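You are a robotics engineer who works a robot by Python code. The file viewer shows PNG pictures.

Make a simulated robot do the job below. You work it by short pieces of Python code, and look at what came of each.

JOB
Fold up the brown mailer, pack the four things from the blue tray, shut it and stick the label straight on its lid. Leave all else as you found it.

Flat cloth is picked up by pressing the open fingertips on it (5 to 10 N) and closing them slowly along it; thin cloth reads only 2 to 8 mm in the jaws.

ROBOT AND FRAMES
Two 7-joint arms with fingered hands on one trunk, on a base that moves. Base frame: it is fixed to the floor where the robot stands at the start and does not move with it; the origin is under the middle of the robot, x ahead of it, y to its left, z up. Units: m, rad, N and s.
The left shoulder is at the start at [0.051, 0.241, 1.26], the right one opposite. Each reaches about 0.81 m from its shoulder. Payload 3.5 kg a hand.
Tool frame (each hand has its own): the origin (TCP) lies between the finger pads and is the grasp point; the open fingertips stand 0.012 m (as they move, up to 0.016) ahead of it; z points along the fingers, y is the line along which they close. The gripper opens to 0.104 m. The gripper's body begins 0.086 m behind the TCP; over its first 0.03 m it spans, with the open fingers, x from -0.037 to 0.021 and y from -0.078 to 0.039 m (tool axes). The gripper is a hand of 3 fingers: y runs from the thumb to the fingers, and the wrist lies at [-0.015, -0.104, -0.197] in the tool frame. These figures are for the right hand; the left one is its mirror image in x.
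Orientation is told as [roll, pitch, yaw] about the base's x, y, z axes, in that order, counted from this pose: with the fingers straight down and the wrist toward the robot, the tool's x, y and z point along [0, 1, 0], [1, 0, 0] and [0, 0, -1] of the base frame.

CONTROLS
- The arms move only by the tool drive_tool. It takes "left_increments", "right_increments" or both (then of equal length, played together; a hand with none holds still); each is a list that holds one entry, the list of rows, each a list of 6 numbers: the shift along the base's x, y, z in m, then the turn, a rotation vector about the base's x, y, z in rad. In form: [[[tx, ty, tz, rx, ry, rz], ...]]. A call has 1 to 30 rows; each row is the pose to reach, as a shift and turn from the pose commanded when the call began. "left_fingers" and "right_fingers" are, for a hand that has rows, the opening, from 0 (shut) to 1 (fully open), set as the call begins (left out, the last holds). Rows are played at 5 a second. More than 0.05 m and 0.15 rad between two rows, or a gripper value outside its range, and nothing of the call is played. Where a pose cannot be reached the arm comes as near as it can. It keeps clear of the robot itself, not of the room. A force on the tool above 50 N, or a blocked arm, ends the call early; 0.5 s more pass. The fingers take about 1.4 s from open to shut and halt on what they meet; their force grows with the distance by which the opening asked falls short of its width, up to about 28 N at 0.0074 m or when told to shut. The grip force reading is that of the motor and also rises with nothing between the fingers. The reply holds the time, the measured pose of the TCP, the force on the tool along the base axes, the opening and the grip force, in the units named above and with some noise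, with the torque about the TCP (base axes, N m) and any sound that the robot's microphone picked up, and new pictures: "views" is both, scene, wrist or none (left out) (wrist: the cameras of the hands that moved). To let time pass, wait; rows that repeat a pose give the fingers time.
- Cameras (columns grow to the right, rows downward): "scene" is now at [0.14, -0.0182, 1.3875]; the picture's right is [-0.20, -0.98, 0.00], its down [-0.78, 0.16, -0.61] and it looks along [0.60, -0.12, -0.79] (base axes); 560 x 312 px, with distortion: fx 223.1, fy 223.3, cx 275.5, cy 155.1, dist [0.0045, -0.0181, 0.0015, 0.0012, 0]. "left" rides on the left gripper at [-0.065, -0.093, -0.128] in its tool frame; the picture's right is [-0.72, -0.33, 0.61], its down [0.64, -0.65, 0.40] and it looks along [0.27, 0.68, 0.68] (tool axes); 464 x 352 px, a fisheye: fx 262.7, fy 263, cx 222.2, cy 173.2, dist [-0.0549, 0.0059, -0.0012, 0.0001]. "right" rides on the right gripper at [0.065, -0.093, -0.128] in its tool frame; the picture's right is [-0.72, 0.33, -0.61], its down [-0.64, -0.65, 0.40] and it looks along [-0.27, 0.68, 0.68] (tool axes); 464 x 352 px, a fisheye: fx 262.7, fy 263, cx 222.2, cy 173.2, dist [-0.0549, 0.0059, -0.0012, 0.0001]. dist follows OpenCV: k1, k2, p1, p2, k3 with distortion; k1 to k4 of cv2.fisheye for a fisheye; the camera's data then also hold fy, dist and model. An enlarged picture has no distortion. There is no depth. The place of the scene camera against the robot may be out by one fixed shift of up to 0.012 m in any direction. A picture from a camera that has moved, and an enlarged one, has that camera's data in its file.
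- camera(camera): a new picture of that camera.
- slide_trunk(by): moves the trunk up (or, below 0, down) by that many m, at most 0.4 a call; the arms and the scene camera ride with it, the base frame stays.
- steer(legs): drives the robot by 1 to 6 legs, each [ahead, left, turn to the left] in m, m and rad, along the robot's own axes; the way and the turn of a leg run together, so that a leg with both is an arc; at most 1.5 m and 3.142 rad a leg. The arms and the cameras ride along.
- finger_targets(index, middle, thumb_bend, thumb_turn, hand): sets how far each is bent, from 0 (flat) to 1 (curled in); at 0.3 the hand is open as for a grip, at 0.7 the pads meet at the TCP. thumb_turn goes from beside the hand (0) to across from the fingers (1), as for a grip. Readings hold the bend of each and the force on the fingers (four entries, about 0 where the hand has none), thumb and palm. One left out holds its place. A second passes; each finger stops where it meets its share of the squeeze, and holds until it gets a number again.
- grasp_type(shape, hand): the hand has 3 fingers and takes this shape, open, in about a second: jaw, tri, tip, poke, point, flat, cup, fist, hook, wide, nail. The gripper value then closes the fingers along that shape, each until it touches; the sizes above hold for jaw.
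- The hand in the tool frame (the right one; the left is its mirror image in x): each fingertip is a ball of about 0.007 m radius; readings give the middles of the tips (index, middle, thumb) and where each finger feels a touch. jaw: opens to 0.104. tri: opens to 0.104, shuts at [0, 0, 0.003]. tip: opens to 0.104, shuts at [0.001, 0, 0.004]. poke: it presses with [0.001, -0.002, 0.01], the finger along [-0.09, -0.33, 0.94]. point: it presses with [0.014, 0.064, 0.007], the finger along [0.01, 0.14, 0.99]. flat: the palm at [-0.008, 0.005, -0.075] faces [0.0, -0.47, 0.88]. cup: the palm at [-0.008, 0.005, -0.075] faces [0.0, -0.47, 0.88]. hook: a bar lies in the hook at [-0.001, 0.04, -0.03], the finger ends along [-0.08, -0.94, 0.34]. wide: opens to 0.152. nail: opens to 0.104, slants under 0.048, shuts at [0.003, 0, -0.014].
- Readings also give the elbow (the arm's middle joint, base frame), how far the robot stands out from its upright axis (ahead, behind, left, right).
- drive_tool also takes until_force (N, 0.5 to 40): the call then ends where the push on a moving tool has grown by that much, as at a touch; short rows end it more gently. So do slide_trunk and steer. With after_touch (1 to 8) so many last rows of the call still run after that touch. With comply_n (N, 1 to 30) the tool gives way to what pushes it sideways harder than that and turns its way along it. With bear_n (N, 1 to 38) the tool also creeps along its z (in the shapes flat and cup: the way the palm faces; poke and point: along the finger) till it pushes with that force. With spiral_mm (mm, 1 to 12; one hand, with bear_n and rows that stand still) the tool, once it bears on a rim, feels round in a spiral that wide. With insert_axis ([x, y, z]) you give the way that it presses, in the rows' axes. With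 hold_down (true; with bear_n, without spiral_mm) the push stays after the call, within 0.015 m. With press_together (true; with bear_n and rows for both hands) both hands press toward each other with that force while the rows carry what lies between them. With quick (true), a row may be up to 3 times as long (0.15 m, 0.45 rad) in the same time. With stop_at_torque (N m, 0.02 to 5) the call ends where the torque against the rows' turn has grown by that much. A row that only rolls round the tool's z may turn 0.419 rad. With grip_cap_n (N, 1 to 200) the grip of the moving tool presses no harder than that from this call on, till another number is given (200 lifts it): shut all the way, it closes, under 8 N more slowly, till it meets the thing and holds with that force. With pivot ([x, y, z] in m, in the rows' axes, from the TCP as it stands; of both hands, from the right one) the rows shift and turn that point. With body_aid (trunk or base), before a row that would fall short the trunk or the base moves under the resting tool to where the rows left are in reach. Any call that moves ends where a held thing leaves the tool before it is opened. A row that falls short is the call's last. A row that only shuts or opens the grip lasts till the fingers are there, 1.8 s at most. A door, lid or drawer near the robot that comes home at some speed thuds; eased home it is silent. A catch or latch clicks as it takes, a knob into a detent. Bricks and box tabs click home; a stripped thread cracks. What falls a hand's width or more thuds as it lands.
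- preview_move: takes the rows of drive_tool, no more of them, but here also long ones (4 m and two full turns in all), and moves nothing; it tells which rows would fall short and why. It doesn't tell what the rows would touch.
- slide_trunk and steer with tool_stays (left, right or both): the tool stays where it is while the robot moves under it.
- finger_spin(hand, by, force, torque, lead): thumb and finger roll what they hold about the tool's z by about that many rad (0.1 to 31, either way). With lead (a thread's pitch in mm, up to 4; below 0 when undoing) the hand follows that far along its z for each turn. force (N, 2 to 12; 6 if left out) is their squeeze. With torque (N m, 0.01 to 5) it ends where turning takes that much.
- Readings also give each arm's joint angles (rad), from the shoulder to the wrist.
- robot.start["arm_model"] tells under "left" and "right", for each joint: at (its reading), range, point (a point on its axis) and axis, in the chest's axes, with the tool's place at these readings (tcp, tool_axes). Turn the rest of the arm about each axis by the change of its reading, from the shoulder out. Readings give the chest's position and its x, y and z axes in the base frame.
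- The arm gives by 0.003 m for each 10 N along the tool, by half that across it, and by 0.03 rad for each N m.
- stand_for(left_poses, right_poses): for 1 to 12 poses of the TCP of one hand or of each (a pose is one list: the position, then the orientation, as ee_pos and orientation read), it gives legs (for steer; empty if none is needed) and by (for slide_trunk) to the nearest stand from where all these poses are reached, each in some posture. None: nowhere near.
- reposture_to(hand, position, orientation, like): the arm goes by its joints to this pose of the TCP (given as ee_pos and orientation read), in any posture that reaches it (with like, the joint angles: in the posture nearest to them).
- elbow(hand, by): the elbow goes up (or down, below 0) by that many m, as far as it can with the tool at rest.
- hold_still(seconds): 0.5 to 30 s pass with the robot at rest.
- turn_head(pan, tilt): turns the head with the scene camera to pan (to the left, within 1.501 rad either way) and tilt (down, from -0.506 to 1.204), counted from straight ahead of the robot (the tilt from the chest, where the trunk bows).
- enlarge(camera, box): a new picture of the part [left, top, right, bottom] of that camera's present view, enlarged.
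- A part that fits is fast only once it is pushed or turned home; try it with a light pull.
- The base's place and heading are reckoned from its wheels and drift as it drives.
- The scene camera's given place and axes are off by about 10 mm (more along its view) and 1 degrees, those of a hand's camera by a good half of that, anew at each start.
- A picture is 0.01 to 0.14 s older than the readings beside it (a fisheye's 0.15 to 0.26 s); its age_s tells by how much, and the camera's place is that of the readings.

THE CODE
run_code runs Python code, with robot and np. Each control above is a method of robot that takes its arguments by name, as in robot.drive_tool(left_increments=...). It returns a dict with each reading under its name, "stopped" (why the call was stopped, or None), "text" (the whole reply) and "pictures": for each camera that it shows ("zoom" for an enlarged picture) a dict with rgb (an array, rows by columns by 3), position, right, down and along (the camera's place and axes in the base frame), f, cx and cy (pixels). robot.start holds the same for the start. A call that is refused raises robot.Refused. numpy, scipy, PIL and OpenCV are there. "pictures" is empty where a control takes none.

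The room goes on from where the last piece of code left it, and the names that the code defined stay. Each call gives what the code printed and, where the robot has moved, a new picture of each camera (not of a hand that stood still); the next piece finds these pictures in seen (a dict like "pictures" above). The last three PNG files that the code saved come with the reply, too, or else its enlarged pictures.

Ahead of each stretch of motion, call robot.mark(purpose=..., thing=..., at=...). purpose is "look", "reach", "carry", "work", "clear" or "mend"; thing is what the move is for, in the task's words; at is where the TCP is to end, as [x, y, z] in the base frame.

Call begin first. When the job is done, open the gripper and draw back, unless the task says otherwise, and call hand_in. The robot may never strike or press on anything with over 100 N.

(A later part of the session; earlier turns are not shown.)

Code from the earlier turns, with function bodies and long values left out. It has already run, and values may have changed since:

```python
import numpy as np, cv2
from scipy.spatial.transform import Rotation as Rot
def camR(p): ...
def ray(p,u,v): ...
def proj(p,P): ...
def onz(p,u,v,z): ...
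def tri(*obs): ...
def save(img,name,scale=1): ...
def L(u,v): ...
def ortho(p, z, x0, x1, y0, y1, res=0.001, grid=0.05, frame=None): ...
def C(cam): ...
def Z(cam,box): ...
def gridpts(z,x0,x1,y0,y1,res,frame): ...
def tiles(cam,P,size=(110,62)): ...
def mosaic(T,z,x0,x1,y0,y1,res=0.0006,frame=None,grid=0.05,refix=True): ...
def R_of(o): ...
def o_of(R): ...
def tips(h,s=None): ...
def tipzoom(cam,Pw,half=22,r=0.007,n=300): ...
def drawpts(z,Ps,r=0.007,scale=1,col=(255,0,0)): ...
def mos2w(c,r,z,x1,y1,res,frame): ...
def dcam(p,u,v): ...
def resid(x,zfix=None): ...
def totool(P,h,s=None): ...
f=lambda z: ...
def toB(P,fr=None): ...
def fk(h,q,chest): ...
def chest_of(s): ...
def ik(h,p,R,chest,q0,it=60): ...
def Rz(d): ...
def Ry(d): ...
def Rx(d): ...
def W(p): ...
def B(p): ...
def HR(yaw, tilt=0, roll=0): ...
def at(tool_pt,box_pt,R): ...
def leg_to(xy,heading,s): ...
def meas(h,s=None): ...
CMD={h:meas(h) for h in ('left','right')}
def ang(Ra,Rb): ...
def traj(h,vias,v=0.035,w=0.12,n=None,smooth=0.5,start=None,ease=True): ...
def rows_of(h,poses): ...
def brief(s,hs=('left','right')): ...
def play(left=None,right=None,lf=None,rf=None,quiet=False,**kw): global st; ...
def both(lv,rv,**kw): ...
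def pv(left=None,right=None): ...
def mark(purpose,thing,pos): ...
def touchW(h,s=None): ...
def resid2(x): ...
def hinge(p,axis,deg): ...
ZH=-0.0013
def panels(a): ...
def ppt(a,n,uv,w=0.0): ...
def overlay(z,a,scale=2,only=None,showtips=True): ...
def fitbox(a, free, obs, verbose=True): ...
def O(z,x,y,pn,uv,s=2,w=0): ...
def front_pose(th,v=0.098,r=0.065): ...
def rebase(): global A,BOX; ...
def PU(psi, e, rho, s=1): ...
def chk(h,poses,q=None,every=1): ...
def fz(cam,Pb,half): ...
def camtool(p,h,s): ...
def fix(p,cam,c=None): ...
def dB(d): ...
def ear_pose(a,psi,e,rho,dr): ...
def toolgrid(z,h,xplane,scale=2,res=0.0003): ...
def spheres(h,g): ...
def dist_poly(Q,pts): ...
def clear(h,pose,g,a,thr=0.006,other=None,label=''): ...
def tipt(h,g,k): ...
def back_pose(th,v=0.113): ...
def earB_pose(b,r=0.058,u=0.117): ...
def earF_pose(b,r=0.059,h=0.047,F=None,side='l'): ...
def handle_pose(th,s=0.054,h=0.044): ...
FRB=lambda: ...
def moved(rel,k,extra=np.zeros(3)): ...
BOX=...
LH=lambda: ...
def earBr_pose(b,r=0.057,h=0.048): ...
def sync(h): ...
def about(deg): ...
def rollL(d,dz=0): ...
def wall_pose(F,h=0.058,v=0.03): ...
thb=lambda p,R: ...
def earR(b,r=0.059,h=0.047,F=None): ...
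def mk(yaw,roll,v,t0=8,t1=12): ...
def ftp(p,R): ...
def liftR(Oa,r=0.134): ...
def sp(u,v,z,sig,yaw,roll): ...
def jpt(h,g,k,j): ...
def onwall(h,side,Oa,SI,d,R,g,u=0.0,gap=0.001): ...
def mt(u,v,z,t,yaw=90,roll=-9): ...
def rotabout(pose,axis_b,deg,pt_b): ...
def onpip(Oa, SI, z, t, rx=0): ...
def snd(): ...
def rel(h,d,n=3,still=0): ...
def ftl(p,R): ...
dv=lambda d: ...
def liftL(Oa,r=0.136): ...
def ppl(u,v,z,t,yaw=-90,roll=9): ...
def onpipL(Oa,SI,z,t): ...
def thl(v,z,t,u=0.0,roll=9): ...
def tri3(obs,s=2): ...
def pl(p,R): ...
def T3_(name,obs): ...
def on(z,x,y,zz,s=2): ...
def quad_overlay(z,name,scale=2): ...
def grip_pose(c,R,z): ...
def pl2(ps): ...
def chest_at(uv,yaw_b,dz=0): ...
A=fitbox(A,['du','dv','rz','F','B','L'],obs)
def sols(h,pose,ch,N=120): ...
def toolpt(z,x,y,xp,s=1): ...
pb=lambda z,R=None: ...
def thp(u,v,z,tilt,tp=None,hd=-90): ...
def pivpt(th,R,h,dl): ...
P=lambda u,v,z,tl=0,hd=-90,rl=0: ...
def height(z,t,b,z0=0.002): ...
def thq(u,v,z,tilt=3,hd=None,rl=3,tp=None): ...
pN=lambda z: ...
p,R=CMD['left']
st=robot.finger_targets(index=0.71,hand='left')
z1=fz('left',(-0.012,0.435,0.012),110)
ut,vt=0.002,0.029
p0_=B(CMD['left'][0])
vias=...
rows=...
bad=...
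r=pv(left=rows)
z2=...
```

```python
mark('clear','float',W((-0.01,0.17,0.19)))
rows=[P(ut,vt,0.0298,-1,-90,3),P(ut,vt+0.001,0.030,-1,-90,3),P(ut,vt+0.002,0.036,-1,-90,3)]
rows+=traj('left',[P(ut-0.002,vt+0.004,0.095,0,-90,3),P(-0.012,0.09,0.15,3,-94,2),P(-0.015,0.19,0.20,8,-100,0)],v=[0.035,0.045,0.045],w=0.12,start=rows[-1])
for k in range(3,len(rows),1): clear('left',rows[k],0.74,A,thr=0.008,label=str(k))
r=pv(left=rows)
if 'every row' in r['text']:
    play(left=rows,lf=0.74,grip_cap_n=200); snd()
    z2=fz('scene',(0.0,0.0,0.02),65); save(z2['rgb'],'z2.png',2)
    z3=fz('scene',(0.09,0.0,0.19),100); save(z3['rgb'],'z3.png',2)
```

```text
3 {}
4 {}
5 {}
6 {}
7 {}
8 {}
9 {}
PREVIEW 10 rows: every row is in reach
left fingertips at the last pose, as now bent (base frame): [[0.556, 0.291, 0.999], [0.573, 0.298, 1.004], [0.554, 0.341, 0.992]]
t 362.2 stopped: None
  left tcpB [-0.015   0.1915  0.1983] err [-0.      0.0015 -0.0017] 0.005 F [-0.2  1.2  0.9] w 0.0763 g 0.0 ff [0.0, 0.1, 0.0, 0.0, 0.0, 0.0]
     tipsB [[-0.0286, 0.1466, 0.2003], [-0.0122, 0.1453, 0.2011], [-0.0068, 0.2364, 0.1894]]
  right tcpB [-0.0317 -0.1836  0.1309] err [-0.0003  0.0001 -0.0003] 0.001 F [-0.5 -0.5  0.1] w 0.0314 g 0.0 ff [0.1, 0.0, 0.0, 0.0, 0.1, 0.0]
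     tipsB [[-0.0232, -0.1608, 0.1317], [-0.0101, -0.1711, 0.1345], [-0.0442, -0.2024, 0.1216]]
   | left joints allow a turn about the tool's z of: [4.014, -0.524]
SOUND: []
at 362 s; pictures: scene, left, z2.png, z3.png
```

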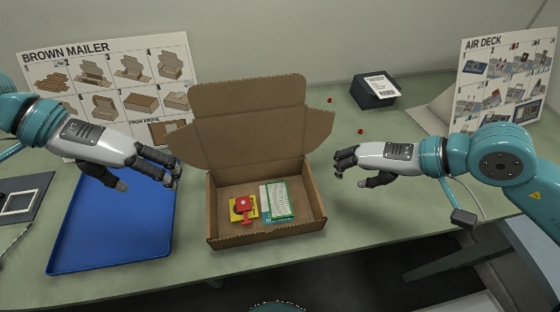

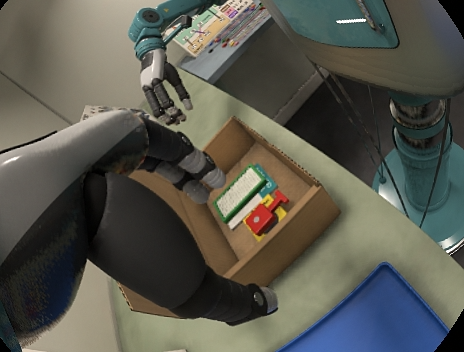

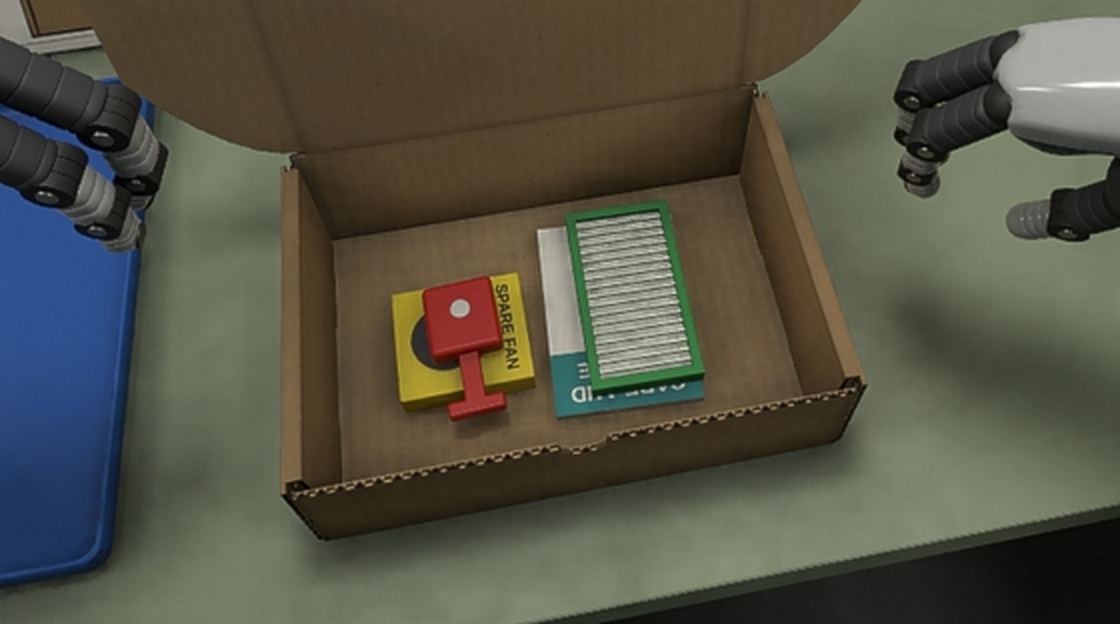

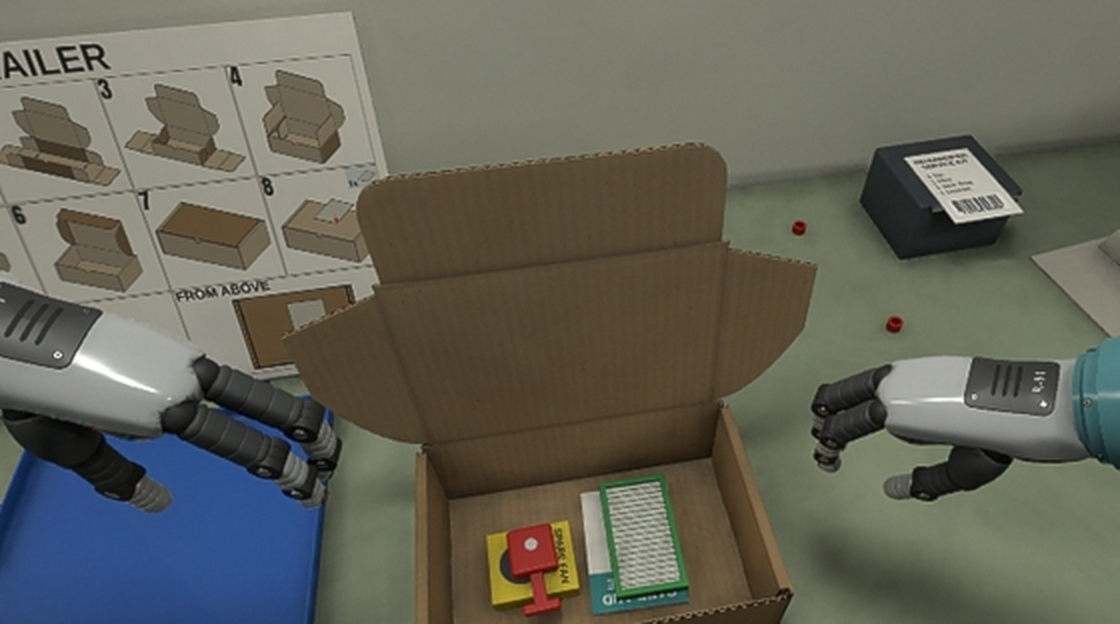

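```python
zr=C('right'); zl=C('left')
save(overlay(z3,A),'o3.png'); save(overlay(zl,A),'ol.png'); save(overlay(zr,A),'or.png')
print(ZH)
```

```text
-0.0013
at 362 s; pictures: o3.png, ol.png, or.png
```

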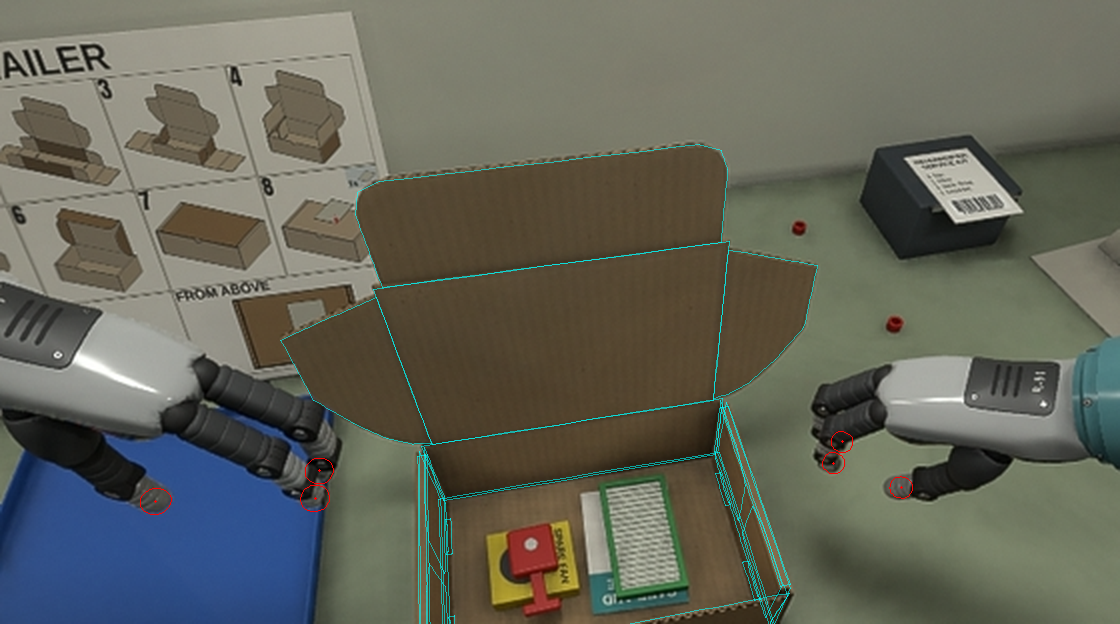

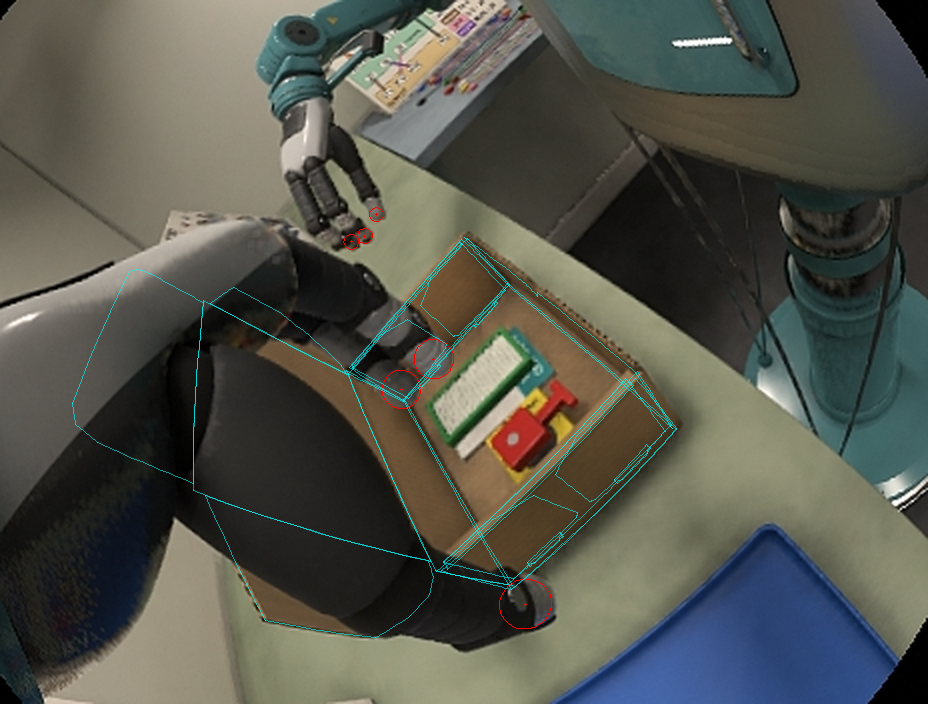

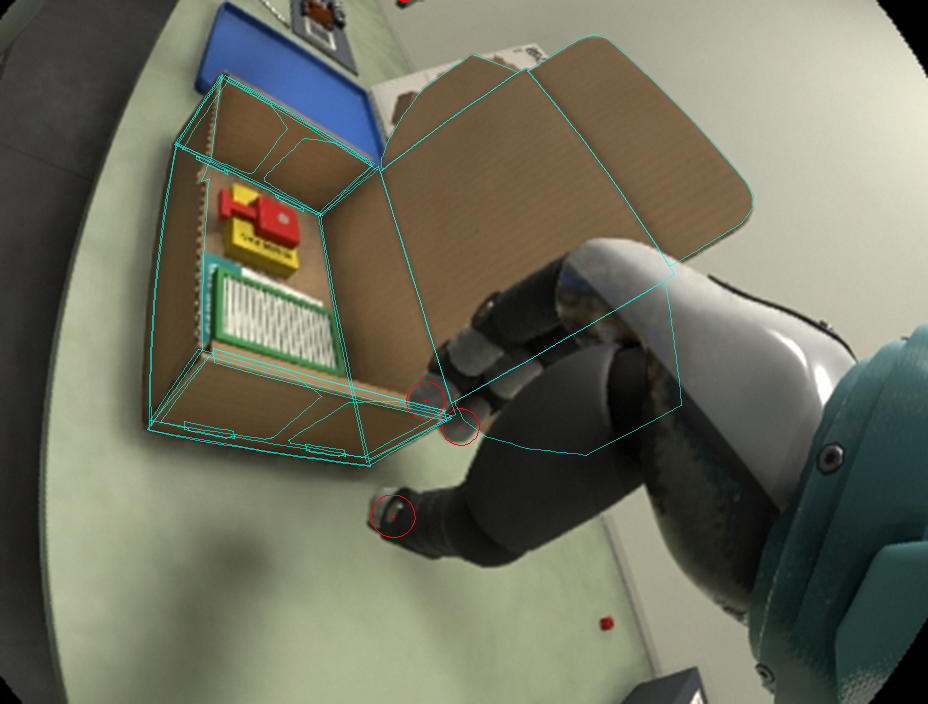

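```python
def Awith(**k): a=dict(A); a.update(k); return a
SG={'left':1,'right':-1}; WN={'left':'Wl','right':'Wr'}
def wpt(a,h,s,d,w=-0.0015): return ppt(a,WN[h],(0.155+s,SG[h]*(0.1125+d)),w)
def HRs(h,hd,tl,rl): return HR(SG[h]*hd,tl,SG[h]*rl)
def tp_(h,p): return np.array(p,float)*[SG[h],1,1]
G0=0.32
def fork(h,aw,hd,tl=22,rl=-3,g=G0,s=0.1135,d=0.051,gap=0.0,lift=0.0,a=None):
    a=dict(a or A); a[WN[h]]=aw; R=HRs(h,hd,tl,rl)
    c=wpt(a,h,s+lift,d,-0.003-0.0068-gap)      # thumb ball behind the wing
    return (at(jpt(h,g,'t',3),c,R),R),a
def dists(h,pose,g,a,pn):
    nm,Pt,rd=spheres(h,g); Q=B(pose[0]+Pt@pose[1].T); T,pts=panels(a)[pn]; L=(Q-T[:3,3])@T[:3,:3]
    return {k:np.round([L[nm==k][0][0]-0.155,abs(L[nm==k][0][1])-0.1125,L[nm==k][0][2]],4).tolist() for k in ('t_tip','i_tip','m_tip')}
for h in ('left','right'):
    for aw,hd,gap in ((0,-137,0.004),(0,-133,0),(20,-112,0),(40,-94,0),(60,-82,0),(75,-82,0)):
        ps,a=fork(h,aw,hd,gap=gap); print(h,aw,B(ps[0]).round(3),dists(h,ps,G0,a,WN[h])); clear(h,ps,G0,a,thr=0.008,label='     ')
```

```text
left 0 [0.092 0.148 0.198] {'t_tip': [0.1135, 0.051, -0.0138], 'i_tip': [0.1279, 0.0246, 0.0232], 'm_tip': [0.1275, 0.0119, 0.0122]}
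      {'t_tip|Wl': 4, 'm_tip|Wl': 5, 't_dist|Wl': 5, 'm_dist|Wl': 6}
left 0 [0.089 0.147 0.199] {'t_tip': [0.1135, 0.051, -0.0098], 'i_tip': [0.128, 0.0222, 0.0253], 'm_tip': [0.1278, 0.0103, 0.0134]}
      {'t_tip|Wl': -1, 't_dist|Wl': 1, 'm_tip|Wl': 6, 'm_dist|Wl': 8}
left 20 [0.078 0.143 0.2  ] {'t_tip': [0.1135, 0.051, -0.0098], 'i_tip': [0.1291, 0.0221, 0.0247], 'm_tip': [0.1292, 0.0104, 0.0127]}
      {'t_tip|Wl': -1, 't_dist|Wl': 1, 'm_tip|Wl': 6, 'm_dist|Wl': 7}
left 40 [0.067 0.136 0.202] {'t_tip': [0.1135, 0.051, -0.0098], 'i_tip': [0.1303, 0.0237, 0.0255], 'm_tip': [0.1304, 0.0116, 0.0139]}
      {'t_tip|Wl': -1, 't_dist|Wl': 1, 'm_tip|Wl': 7}
left 60 [0.058 0.124 0.203] {'t_tip': [0.1135, 0.051, -0.0098], 'i_tip': [0.1311, 0.0291, 0.0287], 'm_tip': [0.1312, 0.0155, 0.0189]}
      {'t_tip|Wl': -1, 't_dist|Wl': 1}
left 75 [0.051 0.113 0.203] {'t_tip': [0.1135, 0.051, -0.0098], 'i_tip': [0.1311, 0.0398, 0.0331], 'm_tip': [0.1312, 0.0241, 0.0272]}
      {'t_tip|Wl': 0, 't_dist|Wl': 2}
right 0 [ 0.092 -0.148  0.198] {'t_tip': [0.1135, 0.051, -0.0138], 'i_tip': [0.1279, 0.0246, 0.0232], 'm_tip': [0.1275, 0.0119, 0.0122]}
      {'t_tip|Wr': 4, 'm_tip|Wr': 5, 't_dist|Wr': 5, 'm_dist|Wr': 6}
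right 0 [ 0.089 -0.147  0.199] {'t_tip': [0.1135, 0.051, -0.0098], 'i_tip': [0.128, 0.0222, 0.0253], 'm_tip': [0.1278, 0.0103, 0.0134]}
      {'t_tip|Wr': -1, 't_dist|Wr': 1, 'm_tip|Wr': 6, 'm_dist|Wr': 8}
right 20 [ 0.078 -0.143  0.2  ] {'t_tip': [0.1135, 0.051, -0.0098], 'i_tip': [0.1291, 0.0221, 0.0247], 'm_tip': [0.1292, 0.0104, 0.0127]}
      {'t_tip|Wr': -1, 't_dist|Wr': 1, 'm_tip|Wr': 6, 'm_dist|Wr': 7}
right 40 [ 0.067 -0.136  0.202] {'t_tip': [0.1135, 0.051, -0.0098], 'i_tip': [0.1303, 0.0237, 0.0255], 'm_tip': [0.1304, 0.0116, 0.0139]}
      {'t_tip|Wr': -1, 't_dist|Wr': 1, 'm_tip|Wr': 7}
right 60 [ 0.058 -0.124  0.203] {'t_tip': [0.1135, 0.051, -0.0098], 'i_tip': [0.1311, 0.0291, 0.0287], 'm_tip': [0.1312, 0.0155, 0.0189]}
      {'t_tip|Wr': -1, 't_dist|Wr': 1}
right 75 [ 0.051 -0.113  0.203] {'t_tip': [0.1135, 0.051, -0.0098], 'i_tip': [0.1311, 0.0398, 0.0331], 'm_tip': [0.1312, 0.0241, 0.0272]}
      {'t_tip|Wr': -1, 't_dist|Wr': 2}
at 362 s; pictures: none, as the robot has not moved
```

```python
def pinch(h,aw=97,a=None,hd=-83,tl=8,rl=8):
    a=dict(a or A); a[WN[h]]=aw; R=HRs(h,hd,tl,rl)
    return (at((0,0,0.003),wpt(a,h,0.110,0.043),R),R),a
HP=ppt(A,'L',(0.155,0),ZH); print('hinge',HP)
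def swing(pose,psi): return rotabout(pose,(0,-1,0),psi,HP)
KEY=[(0,-137,22,-3,0.004),(0,-124,22,-3,0.0),(8,-112,22,-2,0),(20,-98,21,0,0),(34,-85,18,2,0),(48,-80,14,5,0),(62,-80,11,7,0),(74,-82,9,8,0)]
PL={}
for h in ('left','right'):
    L_=[]
    for aw,hd,tl,rl,gap in KEY:
        ps,a=fork(h,aw,hd,tl,rl,s=0.109,gap=gap); L_.append(ps)
        if h=='left': print(aw,B(ps[0]).round(3),dists(h,ps,G0,a,WN[h])); clear(h,ps,G0,a,thr=0.010,label='     ')
    ps,a=pinch(h); L_.append(ps)
    if h=='left': print('pinch',B(ps[0]).round(3),dists(h,ps,0.03,a,WN[h])); clear(h,ps,0.03,a,thr=0.012,label='     ')
    for psi in (20,40,55):
        p2=swing(ps,psi); L_.append(p2); a2=dict(a); a2['L']=A['L']+psi
        if h=='left': print('swing',psi,B(p2[0]).round(3),dists(h,p2,0.03,a2,WN[h])); clear(h,p2,0.03,a2,thr=0.012,label='     ')
    PL[h]=L_
for dz in (0,0.1):
    ch=chest_of(st); ch=(ch[0]+np.array([0,0,dz]),)+tuple(ch[1:])
    for h in PL:
        q=np.array(st[h+'_joint angles']); up=fork(h,0,-137,22,-3,s=0.109,gap=0.004,lift=0.045)[0]
        pp=traj(h,[up],v=0.03,w=0.1)+PL[h]
        for i,(p,R) in enumerate(pp):
            q,e,pts=ik(h,p,R,ch,q,150)
            if i>=len(pp)-len(PL[h])-1 and (i-len(pp))%3==0 or e>0.002 or i==len(pp)-1: print(dz,h,i,'%.4f'%e,q.round(2),'elb',B(pts[3]).round(2),'wr',B(pts[5]).round(2))
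```

```text
hinge [0.0846 0.     0.0745]
0 [0.091 0.148 0.194] {'t_tip': [0.109, 0.051, -0.0138], 'i_tip': [0.1234, 0.0246, 0.0232], 'm_tip': [0.123, 0.0119, 0.0122]}
      {'t_tip|Wl': 3, 'm_tip|Wl': 5, 't_dist|Wl': 5, 'm_dist|Wl': 6}
0 [0.091 0.145 0.194] {'t_tip': [0.109, 0.051, -0.0098], 'i_tip': [0.124, 0.0173, 0.0204], 'm_tip': [0.1238, 0.0073, 0.0068]}
      {'t_tip|Wl': -1, 'm_tip|Wl': 0, 't_dist|Wl': 0, 'm_dist|Wl': 1, 'm_mid|L': 3, 'm_tip|L': 3, 'm_dist|L': 3, 'm_mid|Wl': 3, 'm_mid|T': 4, 'm_prox|T': 4, 't_mid|Wl': 7}
8 [0.088 0.144 0.195] {'t_tip': [0.109, 0.051, -0.0098], 'i_tip': [0.1245, 0.0157, 0.0182], 'm_tip': [0.1248, 0.0067, 0.004]}
      {'m_tip|Wl': -3, 'm_dist|Wl': -2, 't_tip|Wl': -1, 'm_mid|L': 0, 'm_dist|L': 0, 'm_mid|T': 0, 't_dist|Wl': 0, 'm_mid|Wl': 0, 'm_tip|L': 1, 'm_prox|T': 4, 't_mid|Wl': 6}
20 [0.082 0.142 0.195] {'t_tip': [0.109, 0.051, -0.0098], 'i_tip': [0.1244, 0.0151, 0.0175], 'm_tip': [0.1254, 0.0066, 0.003]}
      {'m_tip|Wl': -4, 'm_dist|Wl': -3, 'm_mid|L': -1, 'm_dist|L': -1, 't_tip|Wl': -1, 'm_tip|L': 0, 'm_mid|T': 0, 't_dist|Wl': 0, 'm_mid|Wl': 0, 'm_prox|T': 4, 't_mid|Wl': 5, 'm_dist|T': 9}
34 [0.074 0.137 0.195] {'t_tip': [0.109, 0.051, -0.0098], 'i_tip': [0.1226, 0.0153, 0.0186], 'm_tip': [0.1242, 0.0066, 0.0043]}
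      {'m_tip|Wl': -3, 'm_dist|Wl': -2, 't_tip|Wl': -1, 'm_mid|L': 0, 'm_tip|L': 0, 'm_dist|L': 0, 't_dist|Wl': 0, 'm_mid|T': 1, 'm_mid|Wl': 2, 'm_prox|T': 4, 't_mid|Wl': 4}
48 [0.065 0.13  0.194] {'t_tip': [0.109, 0.051, -0.0098], 'i_tip': [0.1195, 0.0196, 0.0245], 'm_tip': [0.1219, 0.0089, 0.0118]}
      {'t_tip|Wl': -1, 't_dist|Wl': 0, 't_mid|Wl': 4, 'm_tip|Wl': 5, 'm_dist|Wl': 6, 'm_mid|L': 7, 'm_tip|L': 7, 'm_dist|L': 7, 'm_mid|T': 8}
62 [0.056 0.121 0.194] {'t_tip': [0.109, 0.051, -0.0098], 'i_tip': [0.1168, 0.0284, 0.0314], 'm_tip': [0.1198, 0.015, 0.0217]}
      {'t_tip|Wl': -1, 't_dist|Wl': 0, 't_mid|Wl': 5}
74 [0.05  0.111 0.194] {'t_tip': [0.109, 0.051, -0.0098], 'i_tip': [0.115, 0.0387, 0.0358], 'm_tip': [0.1182, 0.0234, 0.0296]}
      {'t_tip|Wl': -1, 't_dist|Wl': 0, 't_mid|Wl': 6}
pinch [0.051 0.108 0.191] {'t_tip': [0.1086, 0.0427, -0.0109], 'i_tip': [0.109, 0.0489, 0.0071], 'm_tip': [0.1127, 0.0323, 0.0071]}
      {'m_tip|Wl': 0, 'i_tip|Wl': 0, 'i_dist|Wl': 1, 't_tip|Wl': 1, 't_dist|Wl': 3, 'm_dist|Wl': 3, 'i_mid|Wl': 6}
swing 20 [0.013 0.108 0.172] {'t_tip': [0.1086, 0.0427, -0.0109], 'i_tip': [0.109, 0.0489, 0.0071], 'm_tip': [0.1127, 0.0323, 0.0071]}
      {'m_tip|Wl': 0, 'i_tip|Wl': 0, 'i_dist|Wl': 1, 't_tip|Wl': 1, 't_dist|Wl': 3, 'm_dist|Wl': 3, 'i_mid|Wl': 6}
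swing 40 [-0.016  0.108  0.142] {'t_tip': [0.1086, 0.0427, -0.0109], 'i_tip': [0.109, 0.0489, 0.0071], 'm_tip': [0.1127, 0.0323, 0.0071]}
      {'m_tip|Wl': 0, 'i_tip|Wl': 0, 'i_dist|Wl': 1, 't_tip|Wl': 1, 't_dist|Wl': 3, 'm_dist|Wl': 3, 'i_mid|Wl': 6}
swing 55 [-0.03   0.108  0.114] {'t_tip': [0.1086, 0.0427, -0.0109], 'i_tip': [0.109, 0.0489, 0.0071], 'm_tip': [0.1127, 0.0323, 0.0071]}
      {'m_tip|Wl': 0, 'i_tip|Wl': 0, 'i_dist|Wl': 1, 't_tip|Wl': 1, 't_dist|Wl': 3, 'm_dist|Wl': 3, 'i_mid|Wl': 6}
0 left 8 0.0001 [ 1.45  0.26 -1.18  0.73 -0.98  1.96  1.42] elb [-0.03  0.34  0.34] wr [0.23 0.25 0.34]
0 left 11 0.0000 [ 1.24  0.74 -1.08  1.57 -1.04  1.19  2.04] elb [-0.11  0.47  0.31] wr [0.12 0.31 0.34]
0 left 14 0.0000 [ 1.35  0.86 -1.27  2.03 -1.59  0.87  2.76] elb [-0.12  0.49  0.34] wr [0.03 0.26 0.37]
0 left 17 0.0000 [ 1.13  0.91 -1.24  2.39 -2.28  0.87  3.  ] elb [-0.15  0.5   0.3 ] wr [-0.07  0.24  0.33]
0 left 18 0.0072 [ 0.41  0.83 -0.91  2.51 -2.86  0.81  2.71] elb [-0.25  0.49  0.2 ] wr [-0.15  0.24  0.26]
0 left 19 0.0002 [-0.23  0.53 -0.53  2.46 -2.84  0.55  1.94] elb [-0.4   0.42  0.14] wr [-0.19  0.24  0.2 ]
0 right 16 0.0001 [ 1.59  0.46 -1.61  0.76 -0.66  1.95  1.22] elb [-0.04 -0.3   0.37] wr [ 0.23 -0.25  0.34]
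0 right 19 0.0001 [ 1.56  0.97 -1.57  1.52 -0.63  1.15  1.7 ] elb [-0.13 -0.43  0.38] wr [ 0.12 -0.31  0.34]
0 right 22 0.0000 [ 1.76  1.13 -1.77  2.03 -1.15  0.68  2.36] elb [-0.17 -0.46  0.41] wr [ 0.03 -0.26  0.37]
0 right 25 0.0001 [ 1.74  1.26 -1.91  2.41 -2.07  0.45  2.87] elb [-0.2  -0.48  0.4 ] wr [-0.07 -0.24  0.33]
0 right 26 0.0123 [ 0.63  1.34 -1.1   2.51 -2.86  0.38  3.  ] elb [-0.26 -0.49  0.33] wr [-0.14 -0.24  0.27]
0 right 27 0.0684 [ 0.84  1.36 -1.33  2.51 -2.86  0.37  3.  ] elb [-0.26 -0.49  0.34] wr [-0.14 -0.25  0.27]
0.1 left 8 0.0002 [ 1.35  0.04 -1.07  0.26 -1.29  1.99  1.05] elb [-0.04  0.27  0.41] wr [0.23 0.25 0.34]
0.1 left 11 0.0000 [ 0.93  0.61 -0.87  1.44 -1.26  1.26  1.88] elb [-0.13  0.44  0.33] wr [0.12 0.31 0.34]
0.1 left 14 0.0000 [ 0.89  0.75 -1.    1.93 -1.81  0.92  2.57] elb [-0.15  0.47  0.34] wr [0.03 0.26 0.37]
0.1 left 17 0.0001 [ 0.68  0.82 -1.08  2.23 -2.45  0.77  2.74] elb [-0.2   0.49  0.32] wr [-0.07  0.24  0.33]
0.1 left 19 0.0000 [-0.21  0.56 -0.64  2.11 -2.86  0.18  1.91] elb [-0.39  0.43  0.24] wr [-0.19  0.24  0.2 ]
0.1 right 16 0.0002 [ 1.38  0.28 -1.44  0.38 -0.95  2.    0.97] elb [-0.04 -0.25  0.41] wr [ 0.23 -0.25  0.34]
0.1 right 19 0.0000 [ 1.17  0.88 -1.29  1.39 -0.83  1.17  1.6 ] elb [-0.13 -0.41  0.4 ] wr [ 0.12 -0.31  0.34]
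0.1 right 22 0.0001 [ 1.26  1.08 -1.49  1.93 -1.35  0.63  2.26] elb [-0.17 -0.45  0.43] wr [ 0.03 -0.26  0.37]
0.1 right 25 0.0001 [ 1.06  1.18 -1.53  2.25 -2.34  0.38  2.8 ] elb [-0.21 -0.47  0.42] wr [-0.07 -0.24  0.33]
0.1 right 26 0.0396 [ 0.78  1.22 -1.41  2.27 -2.86  0.27  3.  ] elb [-0.24 -0.47  0.4 ] wr [-0.11 -0.24  0.3 ]
0.1 right 27 0.0979 [ 0.91  1.2  -1.57  2.19 -2.86  0.17  3.  ] elb [-0.23 -0.47  0.41] wr [-0.1  -0.25  0.28]
at 362 s; pictures: none, as the robot has not moved
```

```python
def swp(h,psi,lag,tl,hd=-83,rl=8,aw=97):
    a=dict(A); a[WN[h]]=aw; a['L']=A['L']+psi
    R=Rot.from_rotvec(dv((0,-1,0))*np.radians(psi-lag)).as_matrix()@HRs(h,hd,tl,rl)
    return (at((0,0,0.003),wpt(a,h,0.110,0.043),R),R),a
ch=chest_of(st); Q0={}
for h in PL:
    q=np.array(st[h+'_joint angles']); up=fork(h,0,-137,22,-3,s=0.109,gap=0.004,lift=0.045)[0]
    for p,R in traj(h,[up],v=0.03,w=0.1)+PL[h][:9]: q,e,pts=ik(h,p,R,ch,q,150)
    Q0[h]=q
for lag,tl,hd in ((15,12,-83),(22,16,-85),(25,20,-88),(30,20,-90),(35,20,-90)):
    print('lag',lag,tl,hd)
    for h in PL:
        q=Q0[h]; em=0
        for f in np.linspace(0.1,1,10):
            ps,a=swp(h,55*f,lag*f,8+(tl-8)*f,-83+(hd+83)*f); q,e,pts=ik(h,*ps,ch,q,150); em=max(em,e)
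        print('  ',h,'%.4f'%em,q.round(2),B(pts[3]).round(2),B(pts[5]).round(2))
    clear(h,ps,0.03,a,thr=0.012,label='     ')
zs=C('scene')
X,e=tri3([(z3,351,13),(zr,541,45)]); print('poster top right',B(X).round(3),e)
```

```text
lag 15 12 -83
   left 0.0002 [ 0.21  0.84 -0.83  2.48 -2.86  0.65  2.58] [-0.29  0.49  0.19] [-0.16  0.25  0.23]
   right 0.0219 [ 0.66  1.36 -1.21  2.47 -2.86  0.27  3.  ] [-0.27 -0.49  0.33] [-0.14 -0.25  0.25]
      {'m_tip|Wr': 0, 'i_tip|Wr': 0, 'i_dist|Wr': 1, 't_tip|Wr': 1, 't_dist|Wr': 3, 'm_dist|Wr': 3, 'i_mid|Wr': 5, 'palm|T': 9}
lag 22 16 -85
   left 0.0000 [ 0.73  1.03 -1.28  2.44 -2.86  0.51  2.96] [-0.22  0.53  0.26] [-0.13  0.26  0.24]
   right 0.0002 [ 0.82  1.38 -1.4   2.43 -2.85  0.15  3.  ] [-0.26 -0.49  0.34] [-0.13 -0.26  0.24]
      {'m_tip|Wr': 0, 't_tip|Wr': 0, 'i_tip|Wr': 0, 'palm|T': 1, 'i_dist|Wr': 1, 't_dist|Wr': 3, 'm_dist|Wr': 3, 'm_prox|T': 4, 'i_mid|Wr': 4, 'm_prox|L': 10, 'm_mid|L': 12}
lag 25 20 -88
   left 0.0000 [ 0.85  1.07 -1.36  2.39 -2.58  0.37  2.77] [-0.21  0.53  0.28] [-0.11  0.27  0.24]
   right 0.0002 [ 1.68  1.33 -2.28  2.36 -1.82 -0.06  2.09] [-0.23 -0.49  0.38] [-0.11 -0.27  0.24]
      {'i_tip|Wr': -1, 'i_dist|Wr': 0, 't_tip|Wr': 0, 'm_prox|T': 1, 'm_tip|Wr': 1, 'i_mid|Wr': 2, 'palm|T': 3, 't_dist|Wr': 3, 'm_dist|Wr': 3, 'm_prox|L': 9, 'm_mid|L': 11}
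lag 30 20 -90
   left 0.0000 [ 0.96  1.06 -1.41  2.36 -2.3   0.39  2.63] [-0.2   0.53  0.29] [-0.1   0.27  0.25]
   right 0.0002 [ 1.35  1.36 -1.85  2.33 -1.17  0.16  1.52] [-0.24 -0.49  0.36] [-0.1  -0.27  0.25]
      {'m_prox|T': -5, 'i_tip|Wr': -1, 'i_dist|Wr': 0, 't_tip|Wr': 0, 'palm|T': 1, 'm_tip|Wr': 1, 'i_mid|Wr': 2, 't_dist|Wr': 3, 'm_dist|Wr': 4, 'm_prox|L': 5, 'm_mid|L': 9, 'm_mid|T': 11}
lag 35 20 -90
   left 0.0000 [ 1.01  1.05 -1.42  2.33 -2.12  0.41  2.57] [-0.19  0.53  0.29] [-0.09  0.27  0.25]
   right 0.0001 [ 1.38  1.34 -1.84  2.3  -1.13  0.23  1.59] [-0.23 -0.49  0.37] [-0.09 -0.27  0.25]
      {'m_prox|T': -9, 'i_tip|Wr': -1, 'i_dist|Wr': 0, 't_tip|Wr': 0, 'm_prox|L': 1, 'm_tip|Wr': 1, 'palm|T': 2, 'i_mid|Wr': 2, 't_dist|Wr': 3, 'm_dist|Wr': 4, 'm_mid|L': 6, 'm_mid|T': 10, 'i_prox|T': 12}
poster top right [0.127 0.108 0.306] [65.1, 65.1]
at 362 s; pictures: none, as the robot has not moved
```

```python
def onv(z,x,y,vv,s=2):
    o,d=ray(z,(x+.5)/s-.5,(y+.5)/s-.5); ob=B(o); db=d@Rz(BOX['yaw']); return ob+db*(vv-ob[1])/db[1]
bl=on(zs,126,323,-0.003); tl_=onv(zs,32,104,bl[1]); print('bl',bl.round(3),'tl',tl_.round(3))
o,d=ray(zs,373/2,63/2); ob=B(o); db=d@Rz(BOX['yaw']); print('tr',(ob+db*(tl_[2]-ob[2])/db[2]).round(3))
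for h in PL:
    ps,a=swp(h,55,12,12); S=sols(h,ps,ch,100); print(h)
    for q,e in sorted([s for s in S if s[0][5]>0 and s[0][4]<0],key=lambda s:s[1][2])[::3]: print('  ',q.round(2),e.round(2))
save(zs['rgb'],'s.png',2)
```

```text
bl [ 0.256  0.564 -0.003] tl [0.414 0.564 0.257]
tr [0.404 0.129 0.257]
left
   [-0.28  0.06 -0.18  2.48 -2.39  1.11  1.45] [-0.42  0.29  0.12]
   [-0.32 -0.4   0.02  2.48 -2.4   1.45  1.08] [-0.42  0.17  0.14]
   [-0.07  0.61 -0.52  2.48 -2.63  0.73  2.08] [-0.35  0.44  0.15]
   [ 0.11  0.8  -0.75  2.48 -2.86  0.62  2.46] [-0.31  0.49  0.18]
right
   [-0.27 -0.11  0.29  2.48 -2.05  1.44  1.2 ] [-0.41 -0.17  0.11]
   [-0.09  1.2  -0.54  2.48 -2.86  0.27  2.66] [-0.32 -0.47  0.28]
at 362 s; pictures: s.png
```

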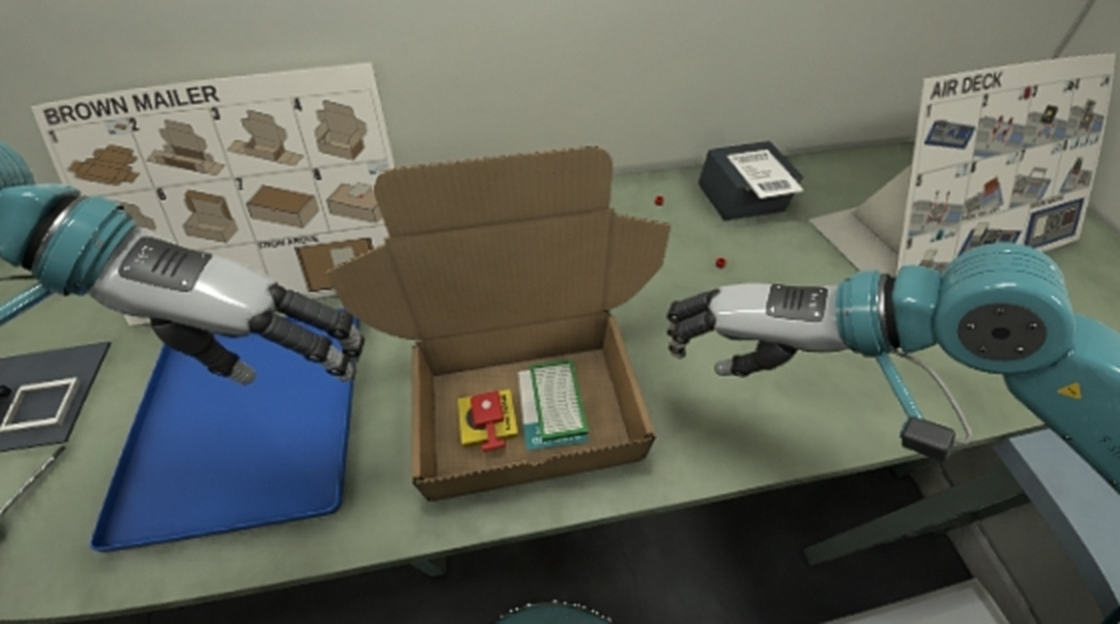

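```python
def approach(h):
    up=fork(h,0,-137,20,-3,s=0.109,gap=0.004,lift=0.042)[0]
    s=SG[h]
    if h=='left': v=[(W((0.025,0.185,0.242)),HRs(h,-118,14,-1))]
    else: v=[(W((-0.01,-0.19,0.20)),HRs(h,-85,16,0)),(W((0.035,-0.18,0.245)),HRs(h,-118,16,-1))]
    return v+[up]
KEY=[(0,-137,20,-3,0.004),(0,-124,20,-3,0.0),(8,-113,20,-2,0),(20,-100,20,0,0),(34,-86,18,2,0),(48,-80,14,5,0),(62,-80,11,7,0),(74,-82,9,8,0)]
def seq(h,lag=16,tl=13,psi=54):
    L_=approach(h)+[fork(h,aw,hd,t_,rl,s=0.109,gap=gap)[0] for aw,hd,t_,rl,gap in KEY]+[pinch(h)[0]]
    return L_+[swp(h,psi*f,lag*f,8+(tl-8)*f)[0] for f in np.linspace(0.125,1,8)]
Ls=seq('left'); Rs=seq('right'); Ls=[Ls[0]]+Ls
r=pv(left=Ls,right=Rs)
for h in PL:
    rows=traj(h,approach(h)+[fork(h,0,-137,20,-3,s=0.109,gap=0.004)[0]],v=[0.04]*len(approach(h))+[0.02],w=0.13,smooth=0.4)
    print(h,len(rows))
    for k in range(len(rows)-7,len(rows)): clear(h,rows[k],G0,A,thr=0.010,label=str(k))
```

```text
PREVIEW 20 rows: every row is in reach
left fingertips at the last pose, as now bent (base frame): [[0.579, 0.173, 0.921], [0.59, 0.179, 0.933], [0.564, 0.263, 0.905]]
right fingertips at the last pose, as now bent (base frame): [[0.62, 0.034, 0.916], [0.632, 0.035, 0.928], [0.64, -0.009, 0.91]]
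left 9
2 {}
3 {}
4 {}
5 {}
6 {'t_tip|Wl': 5, 'm_tip|Wl': 7, 'm_dist|Wl': 9, 't_dist|Wl': 9}
7 {'t_tip|Wl': 3, 't_dist|Wl': 5, 'm_tip|Wl': 6, 'm_dist|Wl': 7}
8 {'t_tip|Wl': 3, 't_dist|Wl': 5, 'm_tip|Wl': 6, 'm_dist|Wl': 7}
right 15
8 {}
9 {}
10 {}
11 {}
12 {'t_tip|Wr': 6, 'm_tip|Wr': 7, 'm_dist|Wr': 10}
13 {'t_tip|Wr': 3, 't_dist|Wr': 5, 'm_tip|Wr': 6, 'm_dist|Wr': 7}
14 {'t_tip|Wr': 4, 't_dist|Wr': 5, 'm_tip|Wr': 6, 'm_dist|Wr': 7}
at 362 s; pictures: scene
```

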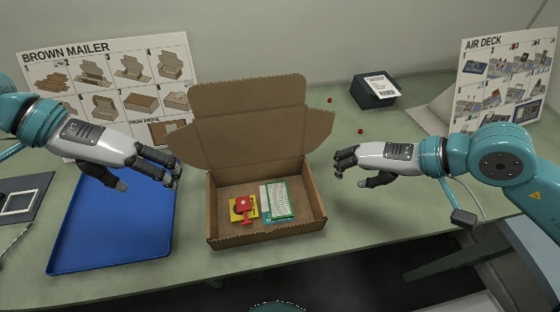

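```python
rr=traj('right',approach('right'),v=0.04,w=0.13,smooth=0.4); rl_=traj('left',approach('left'),n=len(rr),v=0.04,w=0.13,smooth=0.4)
for k in range(len(rr)):
    a1=clear('left',rl_[k],0.5,A,thr=0.008,label='L%d'%k) if k>3 else {}; a2=clear('right',rr[k],G0,A,thr=0.008,label='R%d'%k)
r=pv(left=rl_,right=rr)
if 'every row' in r['text']:
    mark('reach','lid wings',fork('left',0,-137,20,-3,s=0.109,gap=0.004)[0][0])
    play(left=rl_,right=rr,lf=G0,rf=G0,grip_cap_n=200)
    print(st['left_joint angles'],st['right_joint angles'],st['left_fingertips'],st['right_fingertips'])
    zl=C('left'); zr=C('right'); zs=C('scene')
    save(overlay(zs,A,only=['L','T','Wl','Wr']),'o3.png'); save(overlay(zl,A,only=['L','T','Wl','Wr']),'ol.png'); save(overlay(zr,A,only=['L','T','Wl','Wr']),'or.png')
```

```text
R0 {}
R1 {}
R2 {}
R3 {}
L4 {}
R4 {}
L5 {}
R5 {}
L6 {}
R6 {}
L7 {}
R7 {}
L8 {}
R8 {}
L9 {}
R9 {}
L10 {}
R10 {}
L11 {}
R11 {}
L12 {}
R12 {}
PREVIEW 13 rows: every row is in reach
left fingertips at the last pose, as now bent (base frame): [[0.651, 0.256, 1.048], [0.666, 0.248, 1.047], [0.699, 0.328, 1.018]]
right fingertips at the last pose, as now bent (base frame): [[0.736, 0.013, 1.041], [0.744, 0.028, 1.04], [0.778, -0.003, 1.025]]
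t 365.3 stopped: None
  left tcpB [0.0943 0.1488 0.2335] err [-0.0002  0.0005 -0.0013] 0.005 F [-0.2 -0.9 -0.1] w 0.0334 g 0.1 ff [0.0, 0.1, 0.0, 0.1, 0.0, 0.1]
     tipsB [[0.0733, 0.1372, 0.2383], [0.0845, 0.1246, 0.2374], [0.111, 0.1643, 0.222]]
  right tcpB [ 0.0952 -0.1494  0.2352] err [ 0.0006 -0.0011  0.0004] 0.006 F [-0.3  0.4 -0.2] w 0.0334 g 0.0 ff [0.0, 0.0, 0.1, 0.0, 0.0, 0.1]
     tipsB [[0.0738, -0.138, 0.2393], [0.0858, -0.1244, 0.2393], [0.1106, -0.1645, 0.2238]]
   | left joints allow a turn about the tool's z of: [0.0, -1.396]
   | right joints allow a turn about the tool's z of: [1.571, 0.0]
[1.522, 0.265, -1.171, 0.771, -0.955, 1.979, 1.501] [1.606, 0.478, -1.417, 0.812, -0.766, 2.014, 1.349] [[-0.0061, 0.0234, 0.0036], [0.0108, 0.0237, 0.0038], [0.0005, -0.0253, 0.0031]] [[0.0064, 0.0233, 0.0045], [-0.0117, 0.024, 0.0039], [0.0, -0.0242, 0.0033]]
at 365 s; pictures: scene, right, left, o3.png, ol.png, or.png
```

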